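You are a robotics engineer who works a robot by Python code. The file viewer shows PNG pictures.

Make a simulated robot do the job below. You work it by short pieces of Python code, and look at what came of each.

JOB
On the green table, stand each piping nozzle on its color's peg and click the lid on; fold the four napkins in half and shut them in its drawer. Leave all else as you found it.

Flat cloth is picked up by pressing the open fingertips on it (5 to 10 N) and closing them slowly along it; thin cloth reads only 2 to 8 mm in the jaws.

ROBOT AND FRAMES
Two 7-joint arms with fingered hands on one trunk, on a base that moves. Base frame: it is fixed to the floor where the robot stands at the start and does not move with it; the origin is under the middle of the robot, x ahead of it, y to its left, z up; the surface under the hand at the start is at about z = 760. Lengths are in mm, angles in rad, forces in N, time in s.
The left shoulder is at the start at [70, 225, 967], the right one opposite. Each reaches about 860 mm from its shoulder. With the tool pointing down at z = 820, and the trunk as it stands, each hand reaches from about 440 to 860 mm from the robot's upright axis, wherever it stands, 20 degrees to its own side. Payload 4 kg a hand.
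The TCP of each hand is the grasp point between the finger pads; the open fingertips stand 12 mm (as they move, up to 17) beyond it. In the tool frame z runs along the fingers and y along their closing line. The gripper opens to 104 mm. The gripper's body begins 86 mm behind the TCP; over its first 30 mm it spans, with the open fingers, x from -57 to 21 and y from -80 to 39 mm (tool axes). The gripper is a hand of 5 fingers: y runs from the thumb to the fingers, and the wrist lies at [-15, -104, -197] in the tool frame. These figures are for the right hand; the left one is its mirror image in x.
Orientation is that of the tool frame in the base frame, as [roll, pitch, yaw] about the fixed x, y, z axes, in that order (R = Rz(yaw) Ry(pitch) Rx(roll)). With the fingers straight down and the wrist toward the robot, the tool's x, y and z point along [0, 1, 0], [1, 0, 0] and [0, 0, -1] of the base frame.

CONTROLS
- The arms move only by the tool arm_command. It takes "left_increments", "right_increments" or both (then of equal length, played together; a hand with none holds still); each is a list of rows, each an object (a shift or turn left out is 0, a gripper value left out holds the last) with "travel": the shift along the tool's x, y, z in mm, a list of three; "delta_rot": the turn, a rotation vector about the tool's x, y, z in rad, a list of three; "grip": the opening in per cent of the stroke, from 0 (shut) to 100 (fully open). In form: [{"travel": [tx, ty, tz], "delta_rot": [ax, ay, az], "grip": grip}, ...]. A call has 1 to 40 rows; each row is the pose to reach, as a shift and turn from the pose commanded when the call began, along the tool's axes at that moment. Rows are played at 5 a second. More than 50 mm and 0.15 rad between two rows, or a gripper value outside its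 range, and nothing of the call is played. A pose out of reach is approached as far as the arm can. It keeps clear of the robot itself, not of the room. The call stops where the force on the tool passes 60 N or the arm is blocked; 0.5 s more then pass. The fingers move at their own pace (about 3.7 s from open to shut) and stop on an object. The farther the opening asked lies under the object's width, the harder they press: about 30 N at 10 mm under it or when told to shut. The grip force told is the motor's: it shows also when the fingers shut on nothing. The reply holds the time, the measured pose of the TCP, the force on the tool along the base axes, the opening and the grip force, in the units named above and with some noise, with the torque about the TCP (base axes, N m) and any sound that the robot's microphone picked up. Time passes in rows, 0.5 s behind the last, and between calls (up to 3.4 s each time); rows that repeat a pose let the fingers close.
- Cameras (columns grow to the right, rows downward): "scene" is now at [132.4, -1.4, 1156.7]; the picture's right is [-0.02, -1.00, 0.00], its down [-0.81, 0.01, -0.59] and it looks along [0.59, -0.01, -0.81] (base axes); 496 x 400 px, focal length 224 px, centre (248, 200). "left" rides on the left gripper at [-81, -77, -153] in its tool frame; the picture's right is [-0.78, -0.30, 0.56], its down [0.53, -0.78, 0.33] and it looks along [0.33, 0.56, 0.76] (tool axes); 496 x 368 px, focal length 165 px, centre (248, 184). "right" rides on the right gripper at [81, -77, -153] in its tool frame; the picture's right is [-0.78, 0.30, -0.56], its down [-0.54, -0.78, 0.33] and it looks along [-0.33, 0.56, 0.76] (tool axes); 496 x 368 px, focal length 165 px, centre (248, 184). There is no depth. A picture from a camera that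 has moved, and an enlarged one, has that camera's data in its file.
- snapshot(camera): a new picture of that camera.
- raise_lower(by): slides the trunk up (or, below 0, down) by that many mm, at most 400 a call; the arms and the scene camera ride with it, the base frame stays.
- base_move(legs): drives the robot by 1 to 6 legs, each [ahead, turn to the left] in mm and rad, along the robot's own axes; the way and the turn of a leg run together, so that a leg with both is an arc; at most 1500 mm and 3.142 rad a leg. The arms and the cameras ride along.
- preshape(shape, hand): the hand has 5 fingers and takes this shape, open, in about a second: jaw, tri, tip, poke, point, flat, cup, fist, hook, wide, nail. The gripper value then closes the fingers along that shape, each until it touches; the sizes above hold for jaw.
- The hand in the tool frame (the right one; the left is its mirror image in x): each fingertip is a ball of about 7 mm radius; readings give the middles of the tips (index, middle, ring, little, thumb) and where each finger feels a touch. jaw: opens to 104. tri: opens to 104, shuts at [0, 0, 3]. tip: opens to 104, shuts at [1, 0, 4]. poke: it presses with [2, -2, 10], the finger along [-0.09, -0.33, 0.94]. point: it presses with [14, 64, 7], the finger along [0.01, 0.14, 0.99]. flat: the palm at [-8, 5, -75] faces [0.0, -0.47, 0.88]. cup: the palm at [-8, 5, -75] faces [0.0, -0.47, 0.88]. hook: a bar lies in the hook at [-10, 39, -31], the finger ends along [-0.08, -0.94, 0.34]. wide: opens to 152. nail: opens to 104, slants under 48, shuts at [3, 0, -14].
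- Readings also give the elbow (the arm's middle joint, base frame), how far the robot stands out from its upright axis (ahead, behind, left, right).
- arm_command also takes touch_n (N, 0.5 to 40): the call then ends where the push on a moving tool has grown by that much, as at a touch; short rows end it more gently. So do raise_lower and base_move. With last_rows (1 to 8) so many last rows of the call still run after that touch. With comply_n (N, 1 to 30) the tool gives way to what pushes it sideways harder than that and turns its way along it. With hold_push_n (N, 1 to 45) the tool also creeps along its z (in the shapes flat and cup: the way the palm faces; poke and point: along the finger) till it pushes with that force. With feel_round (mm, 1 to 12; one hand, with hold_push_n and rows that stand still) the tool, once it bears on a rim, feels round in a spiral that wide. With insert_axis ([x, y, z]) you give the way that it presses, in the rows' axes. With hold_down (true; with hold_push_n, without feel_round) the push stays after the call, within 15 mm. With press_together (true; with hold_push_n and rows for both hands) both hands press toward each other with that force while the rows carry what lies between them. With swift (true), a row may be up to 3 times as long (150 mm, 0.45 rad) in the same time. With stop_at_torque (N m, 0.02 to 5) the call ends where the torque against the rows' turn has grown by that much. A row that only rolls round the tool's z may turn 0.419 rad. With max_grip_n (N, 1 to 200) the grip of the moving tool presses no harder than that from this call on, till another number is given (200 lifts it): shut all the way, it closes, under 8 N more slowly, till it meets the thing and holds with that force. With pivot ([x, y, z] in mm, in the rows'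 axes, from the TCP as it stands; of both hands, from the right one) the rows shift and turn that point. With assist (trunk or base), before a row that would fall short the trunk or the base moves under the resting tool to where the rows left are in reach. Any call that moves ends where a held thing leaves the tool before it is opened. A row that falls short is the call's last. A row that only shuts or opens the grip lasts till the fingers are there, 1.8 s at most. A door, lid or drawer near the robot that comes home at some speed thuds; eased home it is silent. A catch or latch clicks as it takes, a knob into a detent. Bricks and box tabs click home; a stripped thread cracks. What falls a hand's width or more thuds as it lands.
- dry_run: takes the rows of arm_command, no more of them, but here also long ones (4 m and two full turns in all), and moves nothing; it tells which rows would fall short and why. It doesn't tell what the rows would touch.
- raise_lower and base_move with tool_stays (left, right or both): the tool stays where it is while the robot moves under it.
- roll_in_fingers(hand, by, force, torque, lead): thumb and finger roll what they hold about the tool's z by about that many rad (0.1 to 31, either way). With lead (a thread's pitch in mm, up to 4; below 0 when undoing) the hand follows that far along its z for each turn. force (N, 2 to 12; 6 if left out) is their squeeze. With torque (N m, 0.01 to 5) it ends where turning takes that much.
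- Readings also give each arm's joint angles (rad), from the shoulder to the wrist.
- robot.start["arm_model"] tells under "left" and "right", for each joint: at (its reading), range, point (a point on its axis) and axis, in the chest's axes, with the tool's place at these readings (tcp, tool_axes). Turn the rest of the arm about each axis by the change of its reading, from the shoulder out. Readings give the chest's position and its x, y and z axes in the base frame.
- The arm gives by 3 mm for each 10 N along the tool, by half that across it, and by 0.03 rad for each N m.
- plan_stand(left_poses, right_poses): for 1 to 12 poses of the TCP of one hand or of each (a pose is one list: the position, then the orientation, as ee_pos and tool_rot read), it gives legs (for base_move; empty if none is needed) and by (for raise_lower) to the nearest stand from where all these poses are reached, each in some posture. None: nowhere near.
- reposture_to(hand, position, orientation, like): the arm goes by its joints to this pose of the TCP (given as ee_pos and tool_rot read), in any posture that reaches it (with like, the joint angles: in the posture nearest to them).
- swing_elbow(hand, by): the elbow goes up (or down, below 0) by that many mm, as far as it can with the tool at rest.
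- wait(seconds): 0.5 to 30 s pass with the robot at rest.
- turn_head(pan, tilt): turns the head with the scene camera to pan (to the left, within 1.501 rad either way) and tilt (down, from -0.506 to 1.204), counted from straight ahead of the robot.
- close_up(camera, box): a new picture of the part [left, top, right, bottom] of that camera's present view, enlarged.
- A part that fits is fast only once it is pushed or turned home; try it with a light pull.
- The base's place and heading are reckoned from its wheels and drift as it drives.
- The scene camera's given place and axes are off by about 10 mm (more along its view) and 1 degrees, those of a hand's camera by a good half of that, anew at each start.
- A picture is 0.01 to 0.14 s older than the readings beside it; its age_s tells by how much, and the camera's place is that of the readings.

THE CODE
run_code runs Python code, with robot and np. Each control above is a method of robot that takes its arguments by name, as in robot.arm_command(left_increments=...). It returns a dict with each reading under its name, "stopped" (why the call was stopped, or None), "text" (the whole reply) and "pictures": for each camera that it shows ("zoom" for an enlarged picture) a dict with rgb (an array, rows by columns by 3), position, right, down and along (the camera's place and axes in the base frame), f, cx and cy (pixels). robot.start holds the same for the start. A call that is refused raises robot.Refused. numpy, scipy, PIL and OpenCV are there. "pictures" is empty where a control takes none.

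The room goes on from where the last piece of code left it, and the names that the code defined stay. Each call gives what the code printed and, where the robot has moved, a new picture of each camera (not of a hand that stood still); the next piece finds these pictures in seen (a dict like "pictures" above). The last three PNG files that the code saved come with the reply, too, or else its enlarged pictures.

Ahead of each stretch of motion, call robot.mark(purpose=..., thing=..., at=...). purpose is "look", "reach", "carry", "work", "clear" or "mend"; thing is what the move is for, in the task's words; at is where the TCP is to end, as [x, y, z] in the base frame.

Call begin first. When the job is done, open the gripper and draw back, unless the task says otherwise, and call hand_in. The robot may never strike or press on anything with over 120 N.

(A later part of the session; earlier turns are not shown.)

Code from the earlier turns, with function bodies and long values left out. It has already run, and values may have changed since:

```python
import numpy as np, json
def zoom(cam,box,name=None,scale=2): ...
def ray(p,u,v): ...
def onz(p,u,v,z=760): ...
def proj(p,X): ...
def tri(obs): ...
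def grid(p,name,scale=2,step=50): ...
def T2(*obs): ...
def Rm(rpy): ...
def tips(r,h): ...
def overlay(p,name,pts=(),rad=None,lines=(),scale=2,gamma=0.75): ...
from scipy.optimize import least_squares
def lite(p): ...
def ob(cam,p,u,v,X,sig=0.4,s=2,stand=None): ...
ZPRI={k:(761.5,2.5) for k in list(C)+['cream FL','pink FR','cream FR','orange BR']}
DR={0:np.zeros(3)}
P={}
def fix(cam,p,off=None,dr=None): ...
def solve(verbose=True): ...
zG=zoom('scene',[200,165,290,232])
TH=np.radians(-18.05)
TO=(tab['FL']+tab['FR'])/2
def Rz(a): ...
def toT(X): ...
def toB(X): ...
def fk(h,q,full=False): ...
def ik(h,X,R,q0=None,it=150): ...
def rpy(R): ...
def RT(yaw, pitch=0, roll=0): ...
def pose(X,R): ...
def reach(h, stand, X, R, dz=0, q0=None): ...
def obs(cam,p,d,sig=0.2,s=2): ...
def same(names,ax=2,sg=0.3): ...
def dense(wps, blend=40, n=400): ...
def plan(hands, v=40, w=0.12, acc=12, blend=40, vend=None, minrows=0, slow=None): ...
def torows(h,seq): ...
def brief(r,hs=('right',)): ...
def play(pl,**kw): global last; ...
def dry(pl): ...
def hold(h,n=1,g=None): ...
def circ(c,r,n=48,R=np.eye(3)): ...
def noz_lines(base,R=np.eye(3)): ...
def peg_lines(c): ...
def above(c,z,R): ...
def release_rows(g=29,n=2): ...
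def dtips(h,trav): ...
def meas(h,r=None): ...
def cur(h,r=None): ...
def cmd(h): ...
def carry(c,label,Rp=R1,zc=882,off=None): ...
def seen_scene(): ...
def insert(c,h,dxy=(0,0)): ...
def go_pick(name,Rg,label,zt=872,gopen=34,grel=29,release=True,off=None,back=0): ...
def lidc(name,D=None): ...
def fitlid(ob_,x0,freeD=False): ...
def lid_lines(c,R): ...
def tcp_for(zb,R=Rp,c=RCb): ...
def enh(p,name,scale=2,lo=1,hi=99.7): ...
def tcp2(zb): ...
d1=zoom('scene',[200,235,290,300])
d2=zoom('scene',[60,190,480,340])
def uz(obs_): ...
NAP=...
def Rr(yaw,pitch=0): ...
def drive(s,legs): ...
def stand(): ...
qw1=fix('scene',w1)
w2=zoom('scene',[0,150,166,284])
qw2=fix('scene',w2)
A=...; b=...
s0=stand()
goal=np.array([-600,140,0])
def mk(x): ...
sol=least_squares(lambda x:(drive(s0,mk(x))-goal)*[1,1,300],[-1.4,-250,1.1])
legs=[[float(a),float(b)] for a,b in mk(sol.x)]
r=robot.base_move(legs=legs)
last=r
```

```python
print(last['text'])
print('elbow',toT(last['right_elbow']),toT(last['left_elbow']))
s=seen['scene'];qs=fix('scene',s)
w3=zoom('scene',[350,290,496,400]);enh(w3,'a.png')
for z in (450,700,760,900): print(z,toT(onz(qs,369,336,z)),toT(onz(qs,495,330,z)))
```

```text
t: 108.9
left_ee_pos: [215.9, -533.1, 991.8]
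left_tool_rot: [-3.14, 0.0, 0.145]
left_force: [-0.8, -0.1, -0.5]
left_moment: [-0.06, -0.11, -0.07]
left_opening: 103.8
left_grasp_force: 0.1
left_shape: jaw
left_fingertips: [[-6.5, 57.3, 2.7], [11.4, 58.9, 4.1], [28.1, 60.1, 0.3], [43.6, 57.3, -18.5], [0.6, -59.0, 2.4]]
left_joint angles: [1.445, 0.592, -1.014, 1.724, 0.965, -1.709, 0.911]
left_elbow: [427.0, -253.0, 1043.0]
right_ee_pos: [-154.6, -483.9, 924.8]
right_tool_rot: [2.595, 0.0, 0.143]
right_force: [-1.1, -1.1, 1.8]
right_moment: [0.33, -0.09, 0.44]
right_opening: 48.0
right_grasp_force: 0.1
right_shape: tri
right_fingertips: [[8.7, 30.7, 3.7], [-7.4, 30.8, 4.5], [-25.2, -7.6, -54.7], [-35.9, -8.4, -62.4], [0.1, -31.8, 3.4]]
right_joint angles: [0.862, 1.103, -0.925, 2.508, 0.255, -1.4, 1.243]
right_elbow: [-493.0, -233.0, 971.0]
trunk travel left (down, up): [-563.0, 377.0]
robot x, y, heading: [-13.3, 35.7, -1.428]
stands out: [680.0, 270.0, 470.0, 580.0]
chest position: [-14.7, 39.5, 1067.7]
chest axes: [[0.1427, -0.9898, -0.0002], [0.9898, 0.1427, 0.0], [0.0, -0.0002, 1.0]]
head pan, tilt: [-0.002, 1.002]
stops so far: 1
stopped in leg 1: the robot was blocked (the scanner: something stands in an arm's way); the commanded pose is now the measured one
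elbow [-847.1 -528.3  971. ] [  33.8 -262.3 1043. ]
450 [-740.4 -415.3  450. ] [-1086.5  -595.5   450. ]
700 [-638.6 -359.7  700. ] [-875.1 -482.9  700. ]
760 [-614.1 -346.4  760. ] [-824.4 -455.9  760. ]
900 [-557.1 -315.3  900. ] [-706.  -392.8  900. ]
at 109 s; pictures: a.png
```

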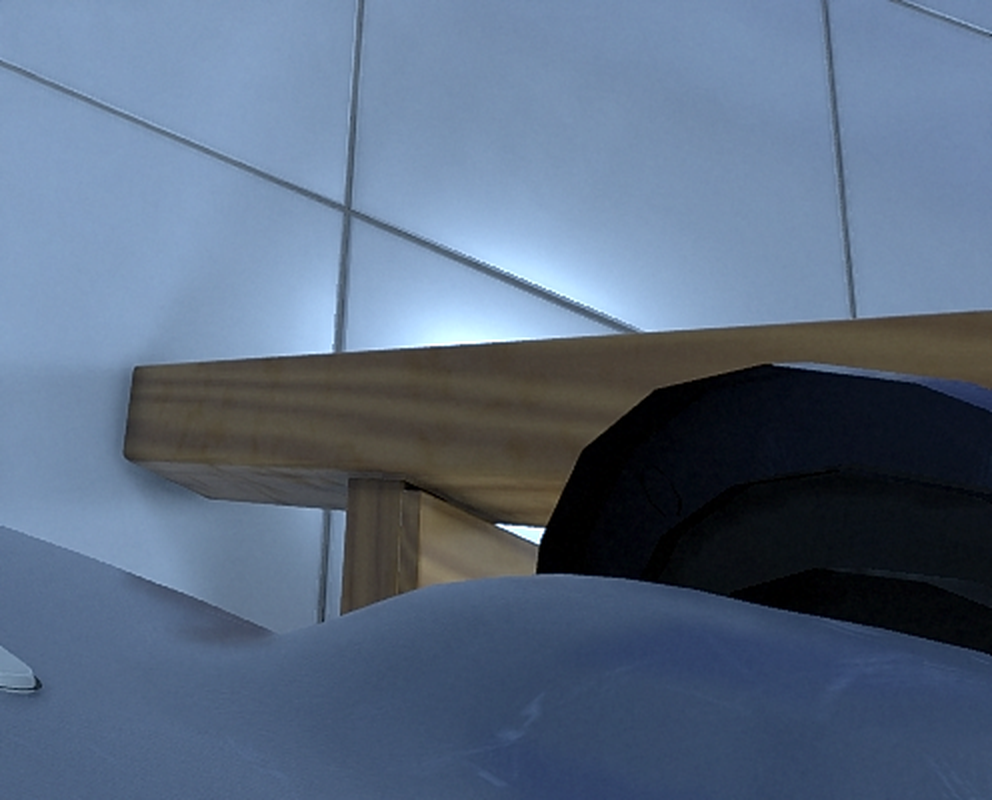

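```python
print('bench leg foot',toT(onz(qs,369,336,0)),toT(onz(qs,369,351,0)),'counter foot',toT(onz(qs,290,170,0)),toT(onz(qs,400,197,0)))
s0=stand();goal=np.array([-595,140,0])
def mk(x): return [[x[0],0],[x[1],-s0[2]]]
sol=least_squares(lambda x:(drive(s0,mk(x))-goal)[:2],[-250,-30]);legs=[[float(a),float(b)] for a,b in mk(sol.x)];print(legs,drive(s0,legs))
Xr=np.array([770,-160,925-1067.]);Rr_=Rr(0,0.55)
q,e,er=ik('right',Xr,Rr_,q0=last['right_joint angles']);el=fk('right',q,True)[2][3];print(e,q.round(2),el)
for fr in (0,0.5,1):
    s=drive(s0,[[legs[0][0]*fr,0]]);print(s,s[:2]+(Rz(s[2])@el)[:2])
```

```text
bench leg foot [-923.7 -515.3    0. ] [-933.1 -454.6    0. ] counter foot [ -243.  -1328.1     0. ] [ -983.9 -1418.1     0. ]
[[-301.3916124862432, 0.0], [18.632345262780788, 1.1129680700150235]] [-595.  140.    0.]
0.002248231855671311 [ 1.2  0.5 -1.   1.4  0.3 -1.   0.9] [ 347.9 -369.2 -105.6]
[-476.8 -121.    -1.1] [-654.2 -596.3]
[-543.4   14.2   -1.1] [-720.8 -461.1]
[-610.   149.3   -1.1] [-787.4 -325.9]
at 109 s; pictures: none, as the robot has not moved
```

```python
def rob(Xr):  # robot-frame xy -> base frame
    c=last['chest position'];h=last['robot x, y, heading'][2];return Rz(h)@np.array([Xr[0],Xr[1],0])+[c[0],c[1],Xr[2]]
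hd=last['robot x, y, heading'][2]
X=rob([775,-155,925])
robot.mark(purpose='mend',thing='right elbow clear of the bench',at=list(X))
pl=plan({'right':[(X,Rz(hd)@Rr(0,0.6))]},v=45,acc=12)
d=dry(pl)
if 'every row' in d['text']:
    r=play(pl);print(toT(r['right_elbow']),r['stands out'])
    if toT(r['right_elbow'])[0]>-680:
        robot.mark(purpose='reach',thing='drawer',at=list(toB([5,-15,674])))
        r=robot.base_move(legs=[[-283,0],[0,float(-stand()[2])]]);last=r;brief(r,('left','right'));print(stand().tolist(),r['stands out'])
```

```text
10 rows; every row is in reach
right fingertips at the last pose, as now bent (base frame): [[-45.0, -776.0, 939.0], [-62.0, -778.0, 939.0], [-88.0, -717.0, 966.0], [-99.0, -714.0, 971.0], [-61.0, -725.0, 904.0]]
t 111.2 stopped: None
  right [ -57.3 -749.8  924.4] T [-272.7 -884.7  924.4] [2.541, 0.003, 0.145] F [-1.6, -0.6, 1.5] open 48.0 gf 0.1
  | right joints allow a turn about the tool's z of: [1.92, -0.698]
  | stops so far: 1
[-650.2 -593.5  955. ] [820.0, 270.0, 470.0, 440.0]
t 116.2 stopped: None
  left [559.  275.2 991.5] T [ -4.4 280.8 991.5] [-3.14, 0.0, 1.251] F [-0.7, 0.7, -0.8] open 103.8 gf 0.1
  right [630.5 -66.7 924.9] T [169.6 -22.1 924.9] [2.539, 0.004, 1.252] F [1.7, -2.0, 2.3] open 48.0 gf 0.1
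  | stops so far: 1
[-604.7536430024712, 137.3586359875944, -0.003968070015023528] [820.0, 270.0, 470.0, 450.0]
at 116 s; pictures: scene, right, left
```

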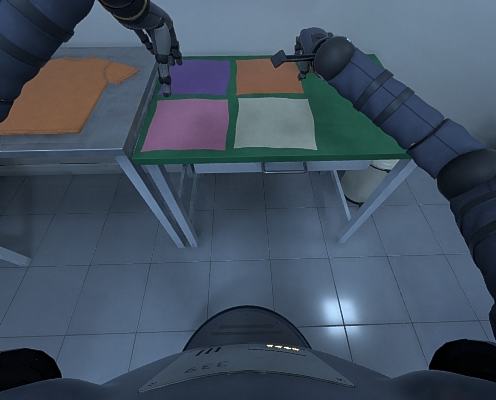

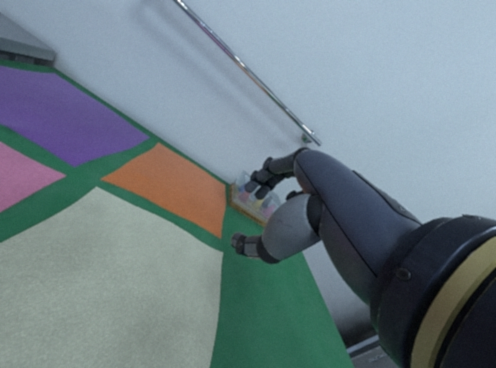

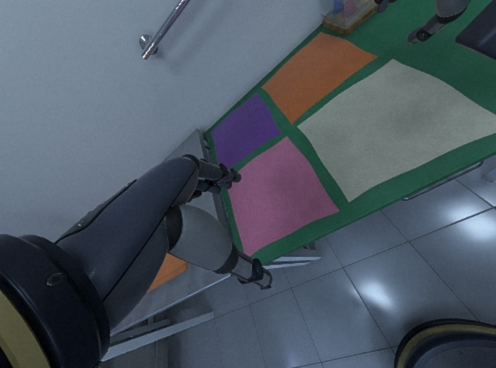

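```python
n1=zoom('scene',[130,45,330,190]);enh(n1,'a.png')
n2=zoom('scene',[245,140,328,195]);enh(n2,'b.png')
n3=robot.snapshot(camera='left')['pictures']['left'];grid(n3,'c.png',3)
```

```text
at 116 s; pictures: a.png, b.png, c.png
```

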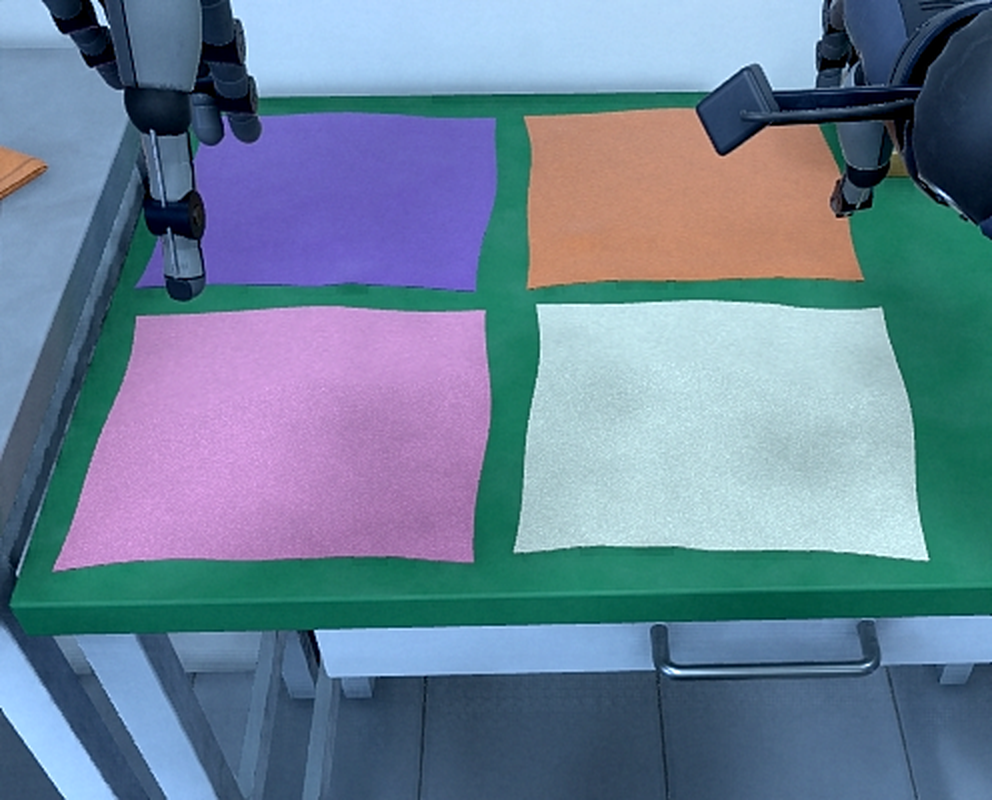

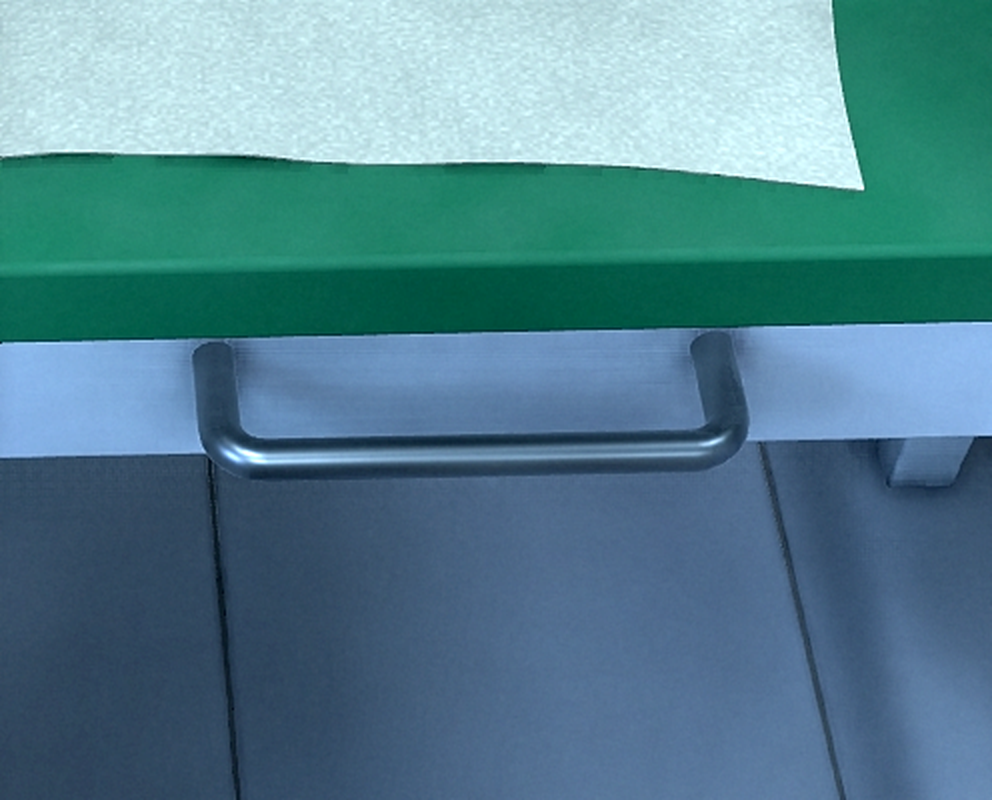

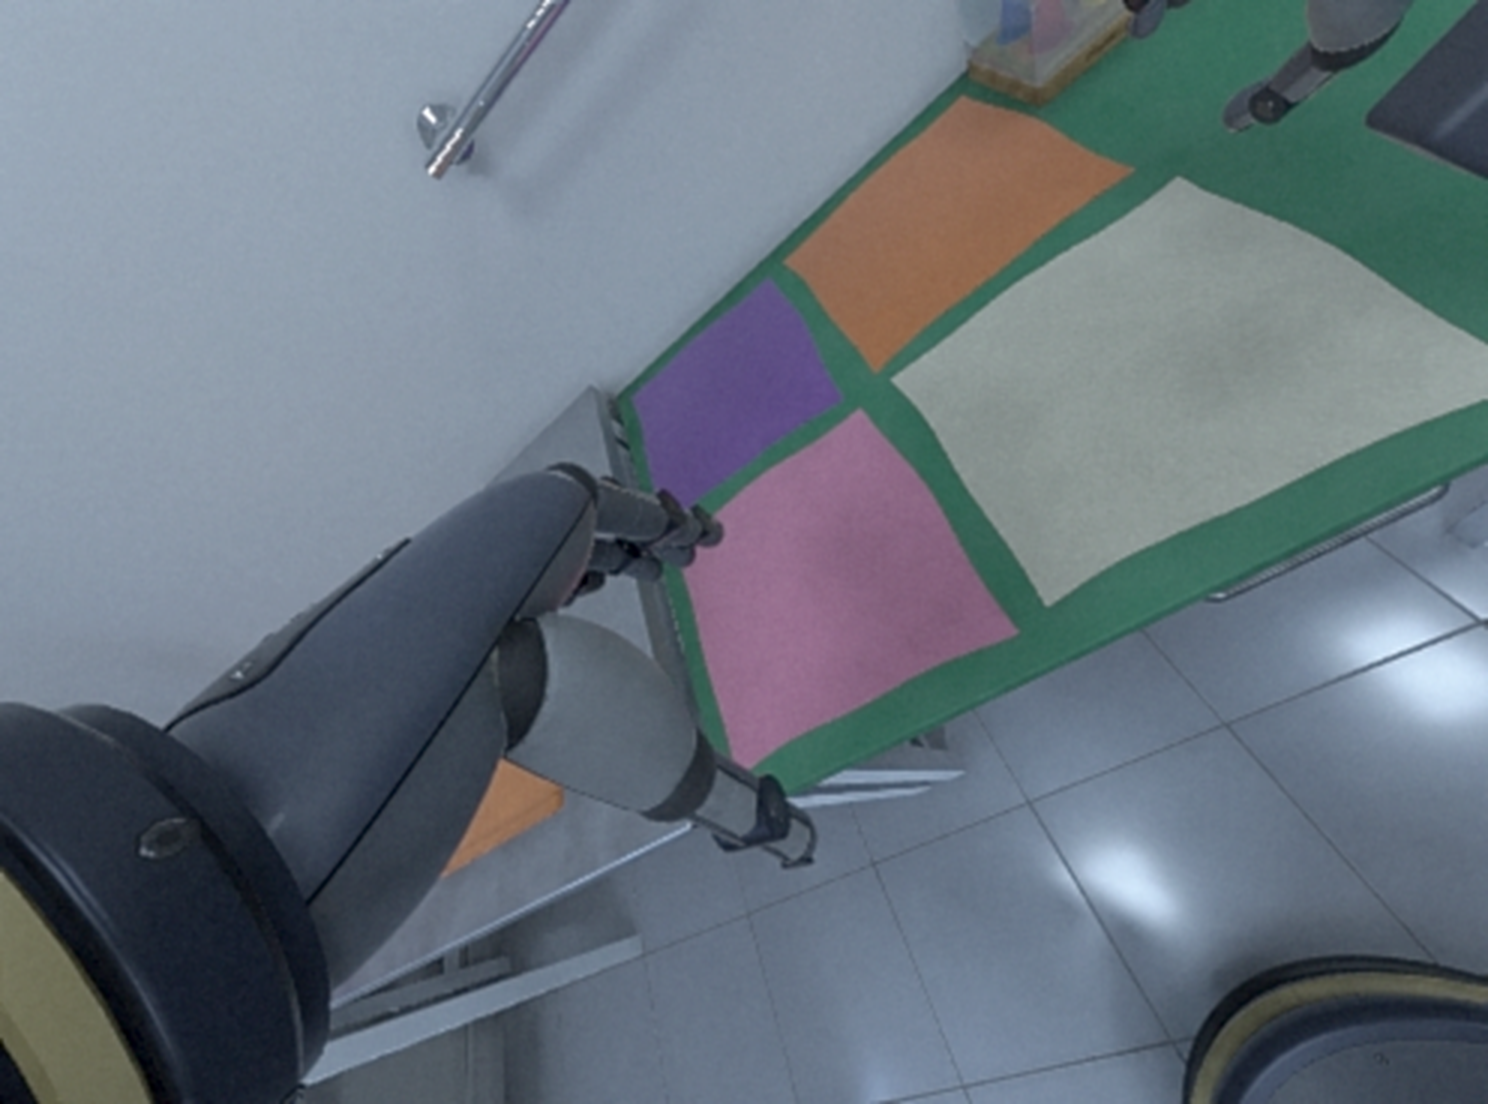

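```python
obs('scene',n1,{'pink FL':(52,572),'pink FR':(473,563),'pink BR':(485,310),'pink BL':(136,317),'cream FL':(513,553),'cream FR':(930,561),'cream BR':(882,307),'cream BL':(537,304),'orange FL':(527,290),'orange FR':(864,281),'orange BL':(524,116),'purple FR':(476,292),'purple BR':(496,118),'purple FL':(134,289)},0.3)
obs('left',n3,{'cream FL':(1046,607),'cream BL':(890,379),'cream BR':(1179,176),'pink FR':(1020,632),'pink BR':(861,408),'purple FR':(844,400),'purple BR':(771,277),'purple BL':(631,397),'orange FL':(877,374),'orange FR':(1137,169),'orange BR':(964,95),'orange BL':(782,262)},0.45,3)
for k,v in NAP.items():
    for n,uv in zip(('FL','FR','BR','BL'),v):
        ob('scene',d2,*uv,k+' '+n,0.45,stand=1);ZPRI[k+' '+n]=(761,2)
solve()
def rebase(dr):
    global TO,TH
    TO=Rz(dr[2])@TO+[dr[0],dr[1],0];TH=TH+dr[2]
rebase(DR[1]);print(stand().tolist())
for k in NAP: print(k,[toT(P[k+' '+n]) for n in ('FL','FR','BR','BL')])
qH=fix('scene',n2)
print('bar',uz([(fix('scene',zG,dr=DR[0]),460,437),(fix('scene',d1,dr=DR[1]),470,420),(qH,470,454)]),'table bottom edge',uz([(fix('scene',zG,dr=DR[0]),500,322),(fix('scene',d1,dr=DR[1]),500,374),(qH,470,331)]),'drawer bottom',uz([(fix('scene',zG,dr=DR[0]),900,508),(qH,850,439)]))
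for uv in [(213,358),(713,348),(222,445),(725,435)]: print(toT(onz(qH,uv[0]/2,uv[1]/2,674)))
print('panel corner',toT(onz(fix('scene',n1),329/2,678/2,637)))
```

```text
scene [ 1.1  3.4 12.7] [0.26, 0.5, 0.77]
left [ 3.  -2.7  4.4] [0.49, -0.29, -0.2]
right [-0.3  2.3  1.3] [-0.13, 0.08, -0.32]
drift {0: [-4.0123, 2.0913, 0.0071], 1: [-3.3943, 1.4464, 0.0081], 2: None}
rms 0.49766583505361284
[-598.718596669046, 138.24312319295612, -0.012058563666066446]
cream [array([ 28.9, 164. , 760.7]), array([ 13.9, -86.7, 761.3]), array([ 268.1, -101.8,  761.2]), array([281.3, 148.2, 760.9])]
pink [array([ 21.2, 438.9, 760.4]), array([ 21.7, 187.7, 760.8]), array([274.1, 185.7, 761.4]), array([275.8, 436.9, 760.3])]
orange [array([299.4, 154.6, 761.2]), array([304.7, -95.7, 759.6]), array([558.8, -94. , 760.1]), array([556.6, 157.8, 760. ])]
purple [array([310.7, 444.8, 760.1]), array([297.7, 192.8, 761.4]), array([550.1, 181.2, 761.2]), array([563.9, 432.9, 760.9])]
bar [  1.7 676.3] table bottom edge [ -5.8 733.4] drawer bottom [ 40.1 633.6]
[ 41.1  69.9 674. ]
[ 40.6 -71.3 674. ]
[  9.3  69.5 674. ]
[  8.7 -69.3 674. ]
panel corner [ 37.2 299.4 637. ]
at 116 s; pictures: none, as the robot has not moved
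```

```python
robot.mark(purpose='reach',thing='drawer',at=list(toB([9,-8,676])))
r=robot.preshape(shape='jaw',hand='right');last=r
RH=RT(0,np.radians(78))
wp=[(toB([-95,-12,860]),RT(0,np.radians(55)),34),(toB([-95,-8,690]),RH,34),(toB([-40,-8,680]),RH,34)]
pl=plan({'right':wp},v=40,w=0.12,acc=11,blend=[70,35],slow={2:20})
d=dry(pl)
# the pull, tested beforehand
pl2={'right':pl['right']+[(toB([9-28*i,-8,675]),RH,None) for i in range(11)]}
d2_=dry(pl2)
if 'every row' in d['text']:
    r=play(pl);print(r['right_joint angles'],toT(r['right_elbow']))
    bar=[[toB([3,w,676]) for w in (-60,60)]]
    h2=zoom('right',[130,110,350,300]);overlay(fix('right',h2),'a.png',lines=bar,pts=tips(r,'right'))
    h3=zoom('scene',[230,130,340,220]);overlay(fix('scene',h3),'b.png',lines=bar,pts=tips(r,'right'))
```

```text
17 rows; every row is in reach
right fingertips at the last pose, as now bent (base frame): [[448.0, 17.0, 732.0], [443.0, 1.0, 735.0], [434.0, -14.0, 736.0], [412.0, -23.0, 738.0], [420.0, 20.0, 619.0]]
28 rows; every row is in reach
right fingertips at the last pose, as now bent (base frame): [[228.0, 87.0, 727.0], [223.0, 71.0, 730.0], [214.0, 56.0, 731.0], [191.0, 47.0, 733.0], [200.0, 89.0, 614.0]]
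t 122.0 stopped: None
  right [430.6  16.4 677.5] T [-41.4  -8.6 677.5] [1.78, 0.0, 1.262] F [2.6, -4.9, 3.9] open 36.0 gf 0.1
  | right joints allow a turn about the tool's z of: [1.571, -1.571]
  | stops so far: 1
[0.394, 0.483, -1.312, 1.306, -1.677, -1.342, 2.342] [-413.5 -226.7  792. ]
at 122 s; pictures: scene, right, a.png, b.png
```

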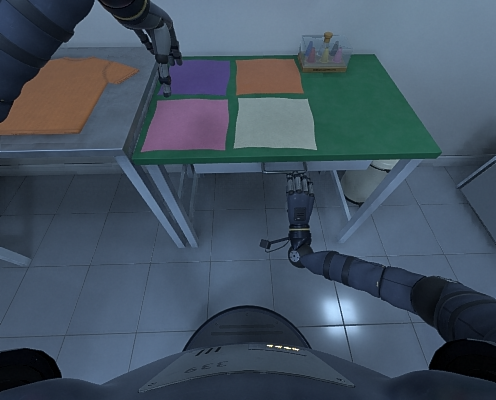

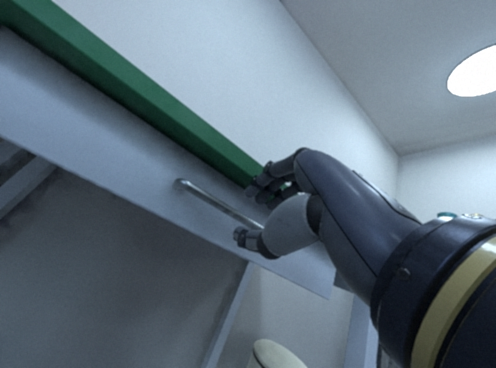

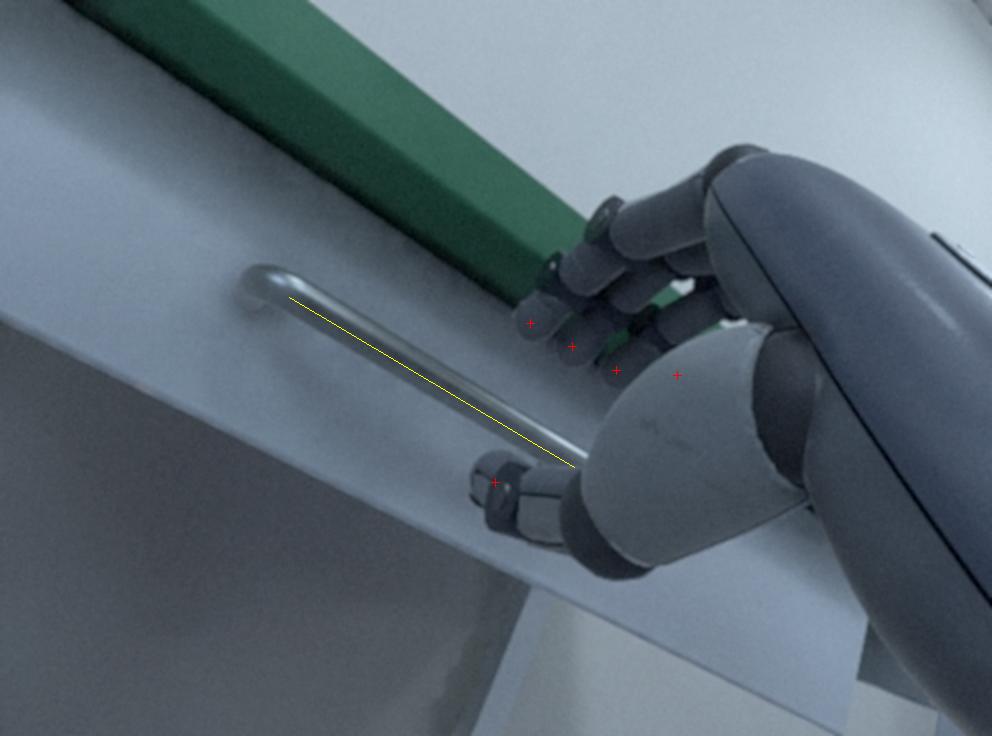

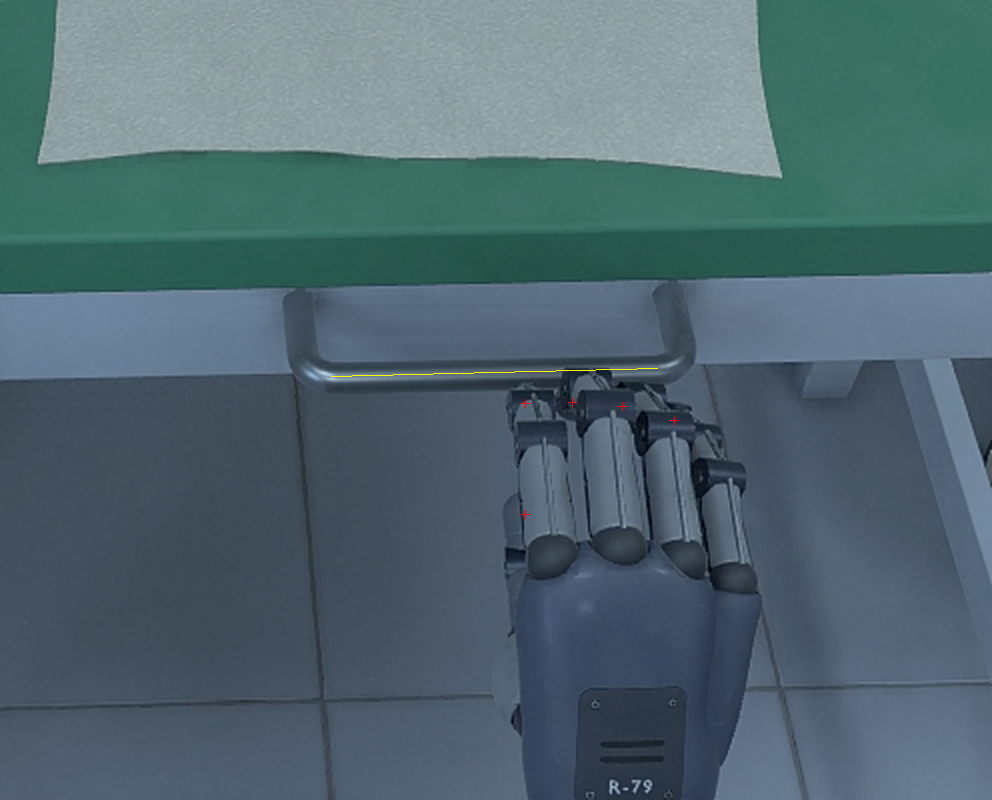

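```python
hb=uz([(fix('right',h2),450,383),(fix('scene',h3),450,374)]);print(hb)
pm,_=meas('right');p0,R0=cur('right')
X=toB([hb[0]+2.0,-8,hb[1]-0.5])+(p0-pm)*0.7
RH=RT(0,np.radians(80))
pl=plan({'right':[(X,RH,26)]},v=8,acc=5)
r=play(pl,touch_n=8)
if r['stopped'] is None:
    p0,R0=cur('right')
    r=play({'right':[(p0,R0,0)]*2},max_grip_n=30);print(r['right_fingertips'])
h2=zoom('right',[170,130,330,270]);grid(h2,'a.png')
```

```text
[  0.6 678.6]
t 124.2 stopped: None
  right [473.2   3.9 678.3] T [  3.   -7.7 678.3] [1.744, 0.0, 1.264] F [3.2, -5.0, 3.6] open 27.0 gf 0.1
  | right joints allow a turn about the tool's z of: [1.222, -1.571]
  | stops so far: 1
t 126.1 stopped: None
  right [474.2   3.  676.9] T [  4.2  -8.2 676.9] [1.747, 0.012, 1.258] F [7.2, -6.5, 4.1] open 2.7 gf 30.0
  | left_mean force: [-0.51, -0.86, -0.98]
  | right_mean force: [4.61, -5.45, 3.89]
  | right_touch: [[7.0, 2.6, -3.2], [-11.1, 2.8, -0.9], [-27.5, 2.8, -3.2], [-45.3, 2.9, -8.2], [-0.1, -7.5, -3.8]]
  | right joints allow a turn about the tool's z of: [1.222, -1.571]
  | stops so far: 1
[[6.5, 4.0, 3.0], [-11.4, 5.5, 3.6], [-27.0, 6.9, -0.7], [-42.5, 5.0, -11.9], [0.2, -9.8, 1.6]]
at 126 s; pictures: scene, right, a.png
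```

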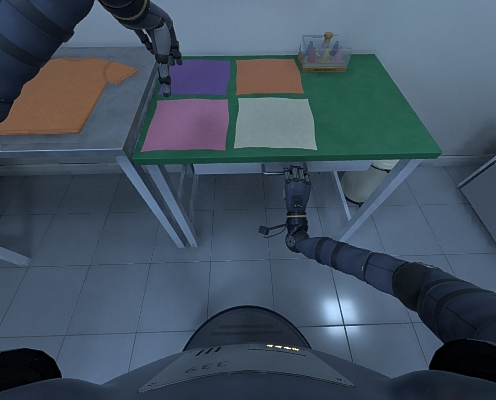

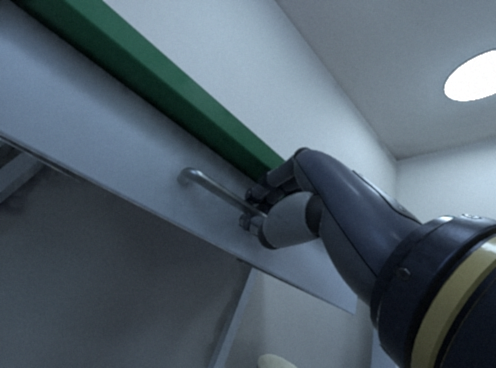

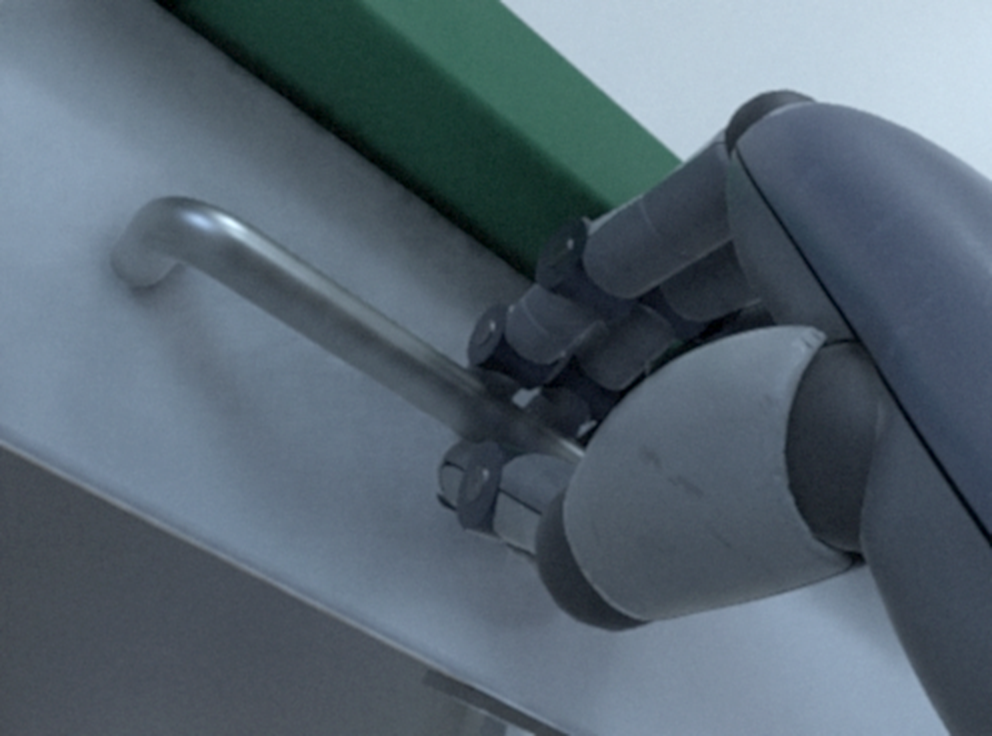

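```python
p0,R0=cur('right');uhat=Rz(TH)@[1,0,0]
robot.mark(purpose='work',thing='drawer',at=list(p0-uhat*275))
pl=plan({'right':[(p0-uhat*225,R0,0)]},v=22,acc=4,vend=4)
r=play(pl,comply_n=12);print(r['right_fingertips'],toT(r['right_elbow']))
h3=zoom('scene',[160,130,420,300]);enh(h3,'a.png')
```

```text
t 129.6 stopped: None
  right [258.9  71.1 677.2] T [-221.6   -8.4  677.2] [1.745, 0.01, 1.258] F [8.4, -5.9, 2.7] open 2.1 gf 29.7
  | right_touch: [[6.8, 2.7, -2.6], [-11.4, 1.1, -1.4], [-27.8, 3.0, -2.9], [-45.3, 3.0, -7.7], [-0.1, -8.2, -4.1]]
  | right joints allow a turn about the tool's z of: [1.222, -4.712]
  | stops so far: 1
[[6.5, 4.0, 3.0], [-11.0, 4.1, 3.5], [-28.4, 6.7, 0.5], [-42.5, 5.0, -11.9], [0.2, -9.8, 1.6]] [-507.4 -264.8  789. ]
at 130 s; pictures: scene, right, a.png
```

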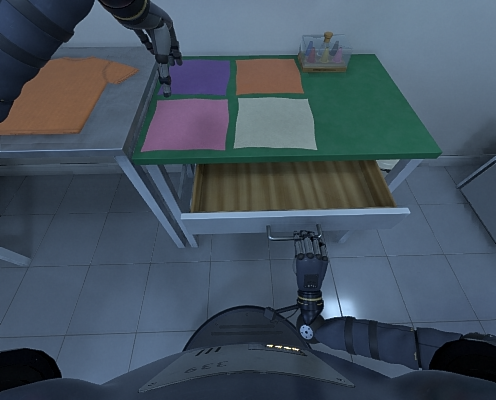

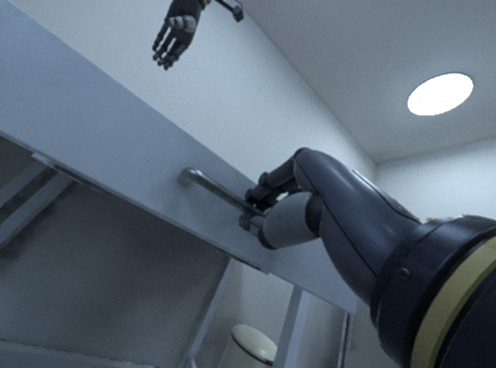

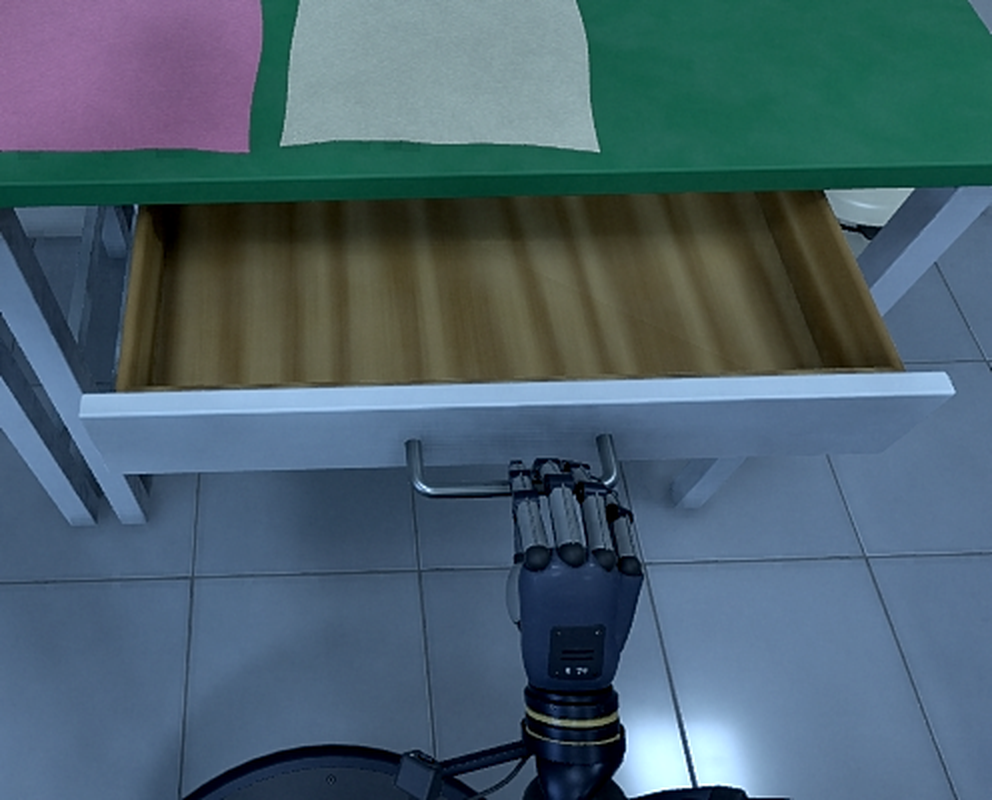

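```python
qd=fix('scene',h3)
def onu(p,u,v,U):
    o,d=ray(p,u,v);o=toT(o);d=Rz(-TH)@d;return o+d*(U-o[0])/d[0]
for uv in [(80,417),(953,395),(108,474),(880,454)]: print('panel',onu(qd,uv[0]/2,uv[1]/2,-187))
for uv in [(82,395),(946,373)]: print('panel back top',toT(onz(qd,uv[0]/2,uv[1]/2,725)))
for z in (700,710,720): print('wall tops',z,[toT(onz(qd,a/2,b/2,z))[:2] for a,b in [(117,390),(131,388),(888,369),(905,370),(400,380)]])
for z in (640,650,660): print('floor',z,[toT(onz(qd,a/2,b/2,z))[:2] for a,b in [(150,385),(163,250),(822,368),(757,195)]])
h4=zoom('scene',[175,155,258,222]);enh(h4,'a.png')
h5=zoom('scene',[335,150,418,217]);enh(h5,'b.png')
```

```text
panel [-187.   301.3  721.9]
panel [-187.  -305.   719.3]
panel [-187.   303.3  627.6]
panel [-187. -305.  624.]
panel back top [-171.5  301.2  725. ]
panel back top [-172.5 -302.7  725. ]
wall tops 700 [array([-153.8,  284.4]), array([-152.5,  274.4]), array([-153.5, -282.6]), array([-154.7, -294.8]), array([-151.8,   78.2])]
wall tops 710 [array([-159.6,  281.6]), array([-158.3,  271.8]), array([-159.3, -274.9]), array([-160.5, -286.8]), array([-157.6,   79.2])]
wall tops 720 [array([-165.4,  278.8]), array([-164.1,  269.2]), array([-165.1, -267.1]), array([-166.3, -278.9]), array([-163.4,   80.3])]
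floor 640 [array([-115.3,  274.8]), array([ 24.8, 275.3]), array([-116.1, -275.2]), array([  74.1, -278.6])]
floor 650 [array([-121.1,  272.4]), array([ 16.6, 272.9]), array([-122. , -268.3]), array([  65.1, -271.7])]
floor 660 [array([-127. ,  270.1]), array([  8.5, 270.6]), array([-127.8, -261.5]), array([  56.1, -264.8])]
at 130 s; pictures: a.png, b.png
```

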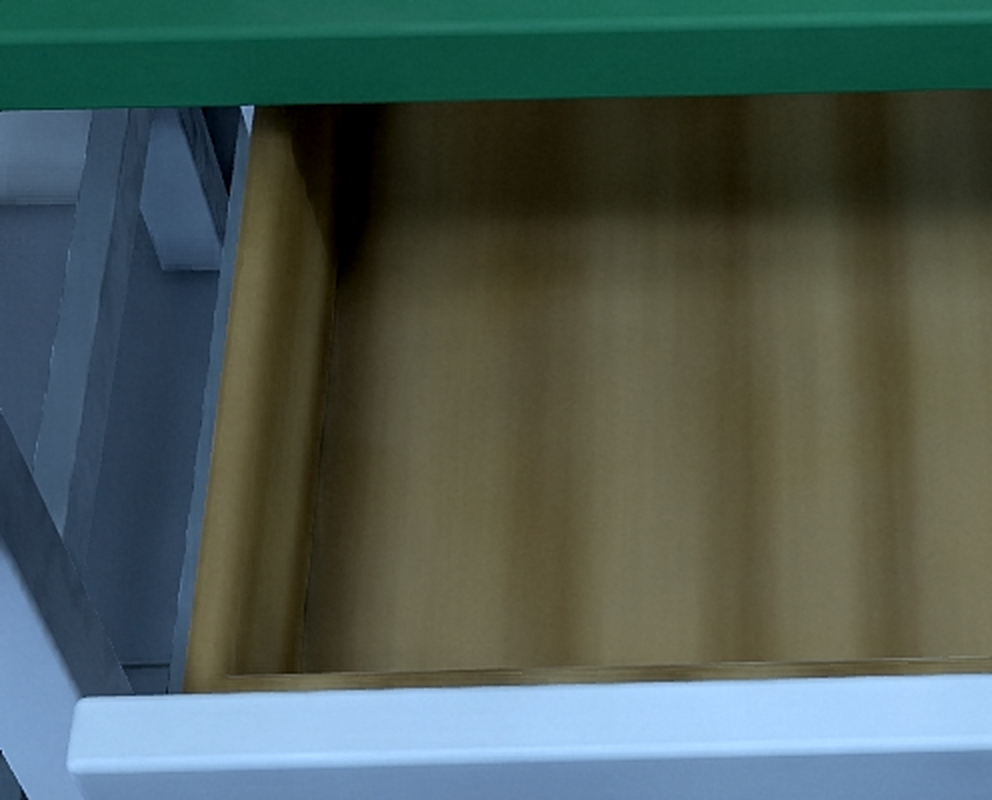

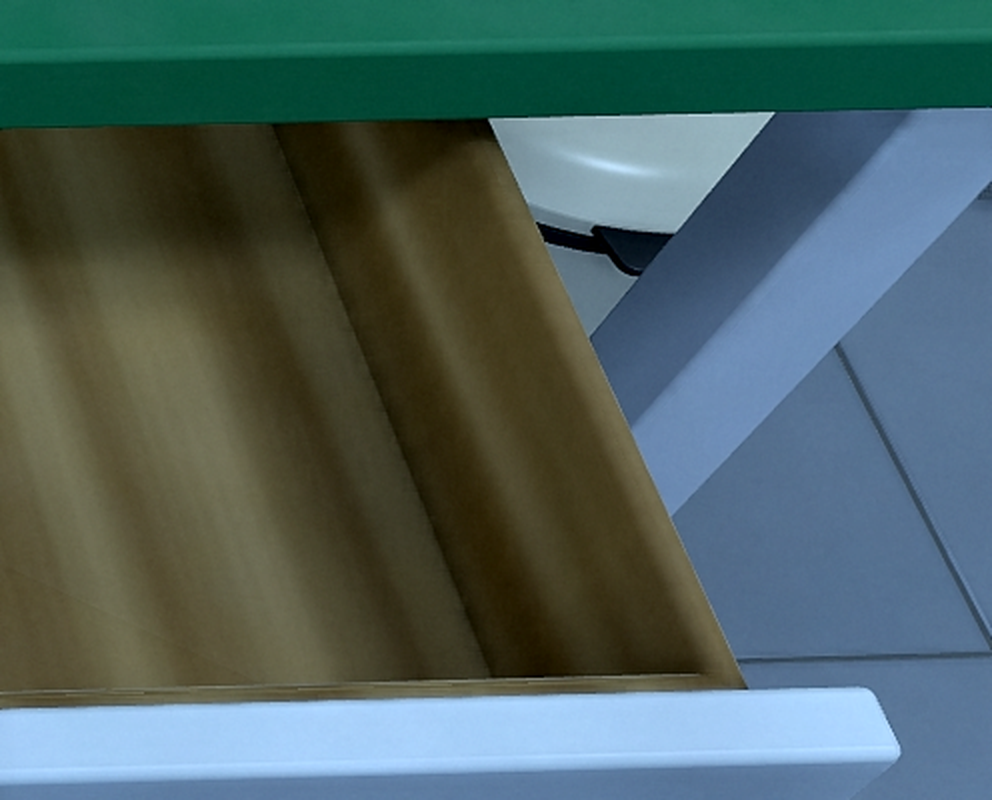

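```python
p0,R0=cur('right')
pl=plan({'right':[(p0-uhat*80,R0,0)]},v=10,acc=5)
d=dry(pl)
if 'every row' in d['text']:
    r=play(pl,touch_n=14);print(r['right_fingertips'],toT(r['right_elbow']),r['right_joint angles'])
```

```text
10 rows; every row is in reach
right fingertips at the last pose, as now bent (base frame): [[188.0, 100.0, 682.0], [182.0, 84.0, 682.0], [175.0, 69.0, 685.0], [159.0, 58.0, 686.0], [183.0, 96.0, 668.0]]
t 133.2 stopped: None
  right [182.8  95.1 677.3] T [-301.4   -8.5  677.3] [1.743, 0.01, 1.258] F [7.5, -8.2, 3.1] open 2.1 gf 29.8
  | right_touch: [[6.9, 2.9, -3.4], [-10.5, 0.9, -1.8], [-27.6, 2.9, -2.4], [-44.8, 2.8, -7.7], [-0.2, -8.1, -4.1]]
  | right joints allow a turn about the tool's z of: [1.222, -4.538]
  | stops so far: 1
[[6.5, 4.0, 3.0], [-11.0, 4.1, 3.5], [-28.4, 6.7, 0.5], [-43.1, 5.5, -12.2], [0.2, -9.8, 1.6]] [-546.4 -270.9  793. ] [-0.051, 0.646, -1.449, 1.648, -2.009, -1.726, 2.122]
at 133 s; pictures: scene, right
```

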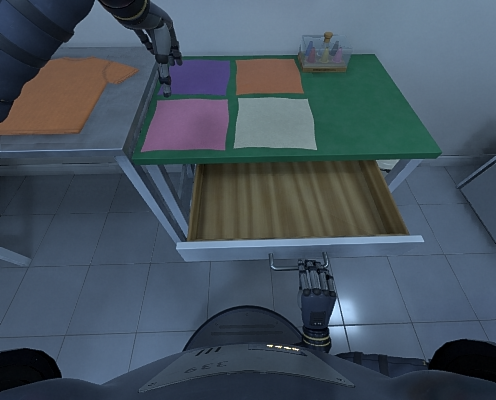

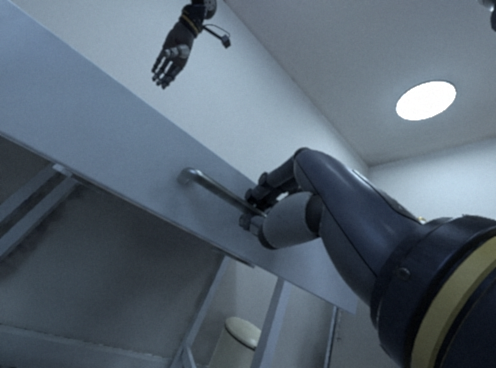

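```python
p0,R0=cur('right')
robot.mark(purpose='clear',thing='drawer',at=list(toB([-325,-8,700])))
r=play({'right':[(p0,R0,28)]})
p0,R0=cur('right');pL,RL_=cur('left')
PSI=0.25
wr=[(p0-uhat*24+[0,0,3],R0,28),(toB([-322,-20,800]),RT(0.05,np.radians(58)),38),(toB([-170,-55,870]),RT(0.2,np.radians(15)),38),(toB([50,-72,830]),RT(PSI-0.055),38)]
XL=toB([62,134,830])
wl=[(pL,RL_,38),(pL+(XL-pL)*0.25,RT(-0.05),38),(pL+(XL-pL)*0.6,RT(-0.18),38),(XL,RT(-PSI-0.055),38)]
pl=plan({'right':wr,'left':wl},v=42,w=0.13,acc=11,blend=[10,50,80],slow={0:14})
d=dry(pl)
```

```text
t 134.6 stopped: None
  right [181.9  95.8 678.3] T [-302.5   -8.1  678.3] [1.744, -0.001, 1.262] F [5.3, -6.7, 2.4] open 29.7 gf 0.1
  | left_mean force: [-0.75, -0.96, -1.16]
  | right_mean force: [6.03, -7.18, 1.21]
  | right joints allow a turn about the tool's z of: [1.222, -4.538]
  | stops so far: 1
19 rows; right hand would fall short: row 7, 8, 9, 10, 11, 12, 13, 14, 15, 16, 17, 18, 19 (row 7: joint 4 at its end (1 is at the shoulder); short by 7.0 mm and 0.035 rad; another posture of the arm reaches the last pose; with assist the robot looks for a place from which the rows are in reach)
left fingertips at the last pose, as now bent (base frame): [[617.0, 83.0, 826.0], [627.0, 96.0, 825.0], [638.0, 110.0, 829.0], [644.0, 124.0, 848.0], [524.0, 155.0, 827.0]]
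right fingertips at the last pose, as now bent (base frame): [[520.0, -67.0, 826.0], [518.0, -85.0, 826.0], [517.0, -102.0, 830.0], [518.0, -117.0, 842.0], [476.0, -69.0, 827.0]]
at 135 s; pictures: scene, right
```

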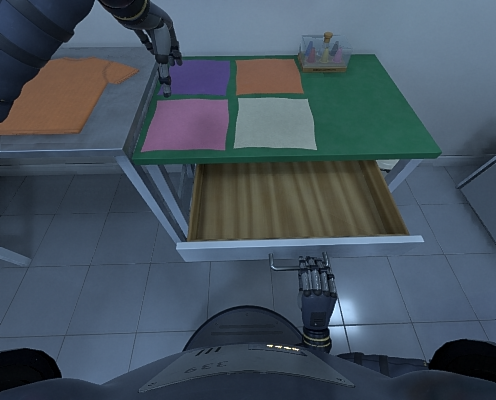

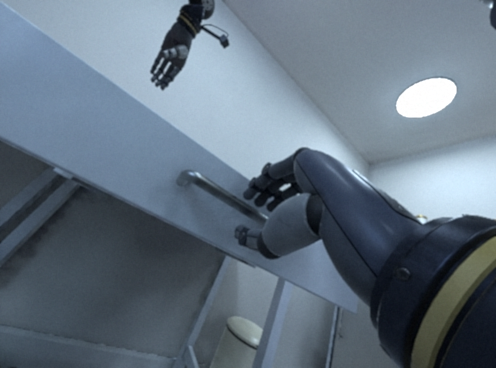

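```python
HANDPTS=[((0,22,3),8),((0,-22,2),8),((0,30,-10),9),((-10,43,-32),10),((-20,31,-78),13),((0,-32,-16),11),((0,-42,-50),15),((0,-45,-90),22),((-15,-60,-140),36),((-15,-104,-197),48),((81,-77,-153),25),((-43,20,-15),8),((-45,35,-40),9),((-45,-10,-100),15)]
def boxes(D=305):
    return {'panel':([38-D,-303,625],[65-D,303,725]),'handle':([-6-D,-76,672],[38-D,76,685]),'table':([-6,-460,732],[596,460,759]),'wallL':([65-D,272,640],[0,285,714]),'wallR':([65-D,-285,640],[0,-272,714]),'lid':([445,-288,760],[572,-110,875]),'nb':([-10,470,760],[600,1500,800])}
def clear(pl,skip=()):
    for h,seq in pl.items():
        out={}
        for i,(X,R,g) in enumerate(seq):
            for pt,rad in HANDPTS:
                pt=np.array(pt,float)*([-1,1,1] if h=='left' else 1);Y=toT(X+R@pt)
                for n,(a,b) in boxes().items():
                    if n in skip: continue
                    dd=np.linalg.norm(np.maximum(0,np.maximum(np.array(a)-Y,Y-np.array(b))))-rad
                    if dd<out.get(n,(60,))[0]: out[n]=(round(float(dd)),i,tuple(map(float,pt)))
        print(h,out)
wr=[(p0-uhat*24+[0,0,3],R0,28),(toB([-318,-15,785]),RT(0.03,np.radians(76)),38),(toB([-130,-50,845]),RT(0.15,np.radians(38)),38),(toB([50,-72,830]),RT(PSI-0.055),38)]
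pl=plan({'right':wr,'left':wl},v=42,w=0.13,acc=11,blend=[10,45,80],slow={0:14})
clear(pl);d=dry(pl)
if 'every row' in d['text']:
    robot.mark(purpose='reach',thing='cream napkin',at=list(toB([142,-72,772])))
    r=play(pl);print(r['right_joint angles'],r['left_joint angles'],toT(r['right_elbow']),toT(r['left_elbow']))
```

```text
right {'panel': (28, 0, (0.0, 22.0, 3.0)), 'handle': (6, 0, (0.0, -22.0, 2.0))}
left {}
18 rows; right hand would fall short: row 10, 11 (row 10: joint 4 at its end (1 is at the shoulder); short by 31.0 mm and 0.122 rad; another posture of the arm reaches the last pose; with assist the robot looks for a place from which the rows are in reach)
left fingertips at the last pose, as now bent (base frame): [[617.0, 83.0, 826.0], [627.0, 96.0, 825.0], [638.0, 110.0, 829.0], [644.0, 124.0, 848.0], [524.0, 155.0, 827.0]]
right fingertips at the last pose, as now bent (base frame): [[520.0, -67.0, 826.0], [518.0, -85.0, 826.0], [517.0, -102.0, 830.0], [518.0, -117.0, 842.0], [476.0, -69.0, 827.0]]
at 135 s; pictures: scene
```

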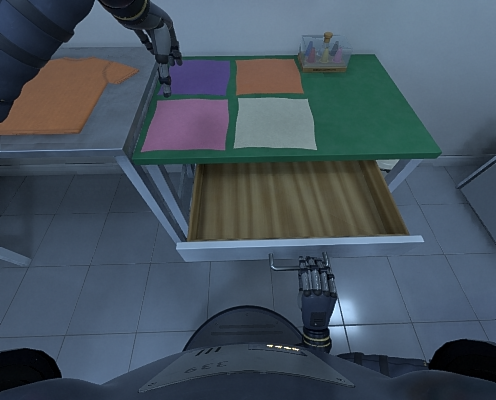

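```python
wr=[(p0-uhat*24+[0,0,3],R0,28),(toB([-318,-12,772]),RT(0.0,np.radians(80)),38),(toB([-110,-50,835]),RT(0.1,np.radians(52)),38),(toB([50,-72,830]),RT(PSI-0.055),38)]
pl=plan({'right':wr,'left':wl},v=42,w=0.13,acc=11,blend=[10,40,70],slow={0:14})
clear(pl);d=dry(pl)
if 'every row' in d['text']:
    robot.mark(purpose='reach',thing='cream napkin',at=list(toB([142,-72,772])))
    r=play(pl);print(r['right_joint angles'],r['left_joint angles'],toT(r['right_elbow']),toT(r['left_elbow']))
```

```text
right {'panel': (29, 0, (0.0, 22.0, 3.0)), 'handle': (6, 0, (0.0, -22.0, 2.0)), 'table': (58, 14, (0.0, -22.0, 2.0))}
left {}
19 rows; every row is in reach
left fingertips at the last pose, as now bent (base frame): [[617.0, 83.0, 826.0], [627.0, 96.0, 825.0], [638.0, 110.0, 829.0], [644.0, 124.0, 848.0], [524.0, 155.0, 827.0]]
right fingertips at the last pose, as now bent (base frame): [[520.0, -67.0, 826.0], [518.0, -85.0, 826.0], [517.0, -102.0, 830.0], [518.0, -117.0, 842.0], [476.0, -69.0, 827.0]]
t 138.9 stopped: None
  right [498.4 -71.5 830.3] T [ 49.8 -71.9 830.3] [3.142, 0.002, 1.459] F [-0.4, 0.8, 0.4] open 39.3 gf 0.0
  left [573.  121.1 829. ] T [ 62.7 134.2 829. ] [-3.138, -0.002, 0.958] F [-0.7, -1.3, 0.4] open 37.8 gf 0.1
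  | left joints allow a turn about the tool's z of: [1.396, -1.571]
  | right joints allow a turn about the tool's z of: [2.269, -1.745]
  | stops so far: 1
[1.21, 0.731, -1.155, 1.559, 0.956, -1.176, 0.581] [1.246, 0.258, -1.183, 1.333, 0.78, -1.272, 0.702] [-291.2 -298.   984. ] [-215.7  423.5  971. ]
at 139 s; pictures: scene, right, left
```

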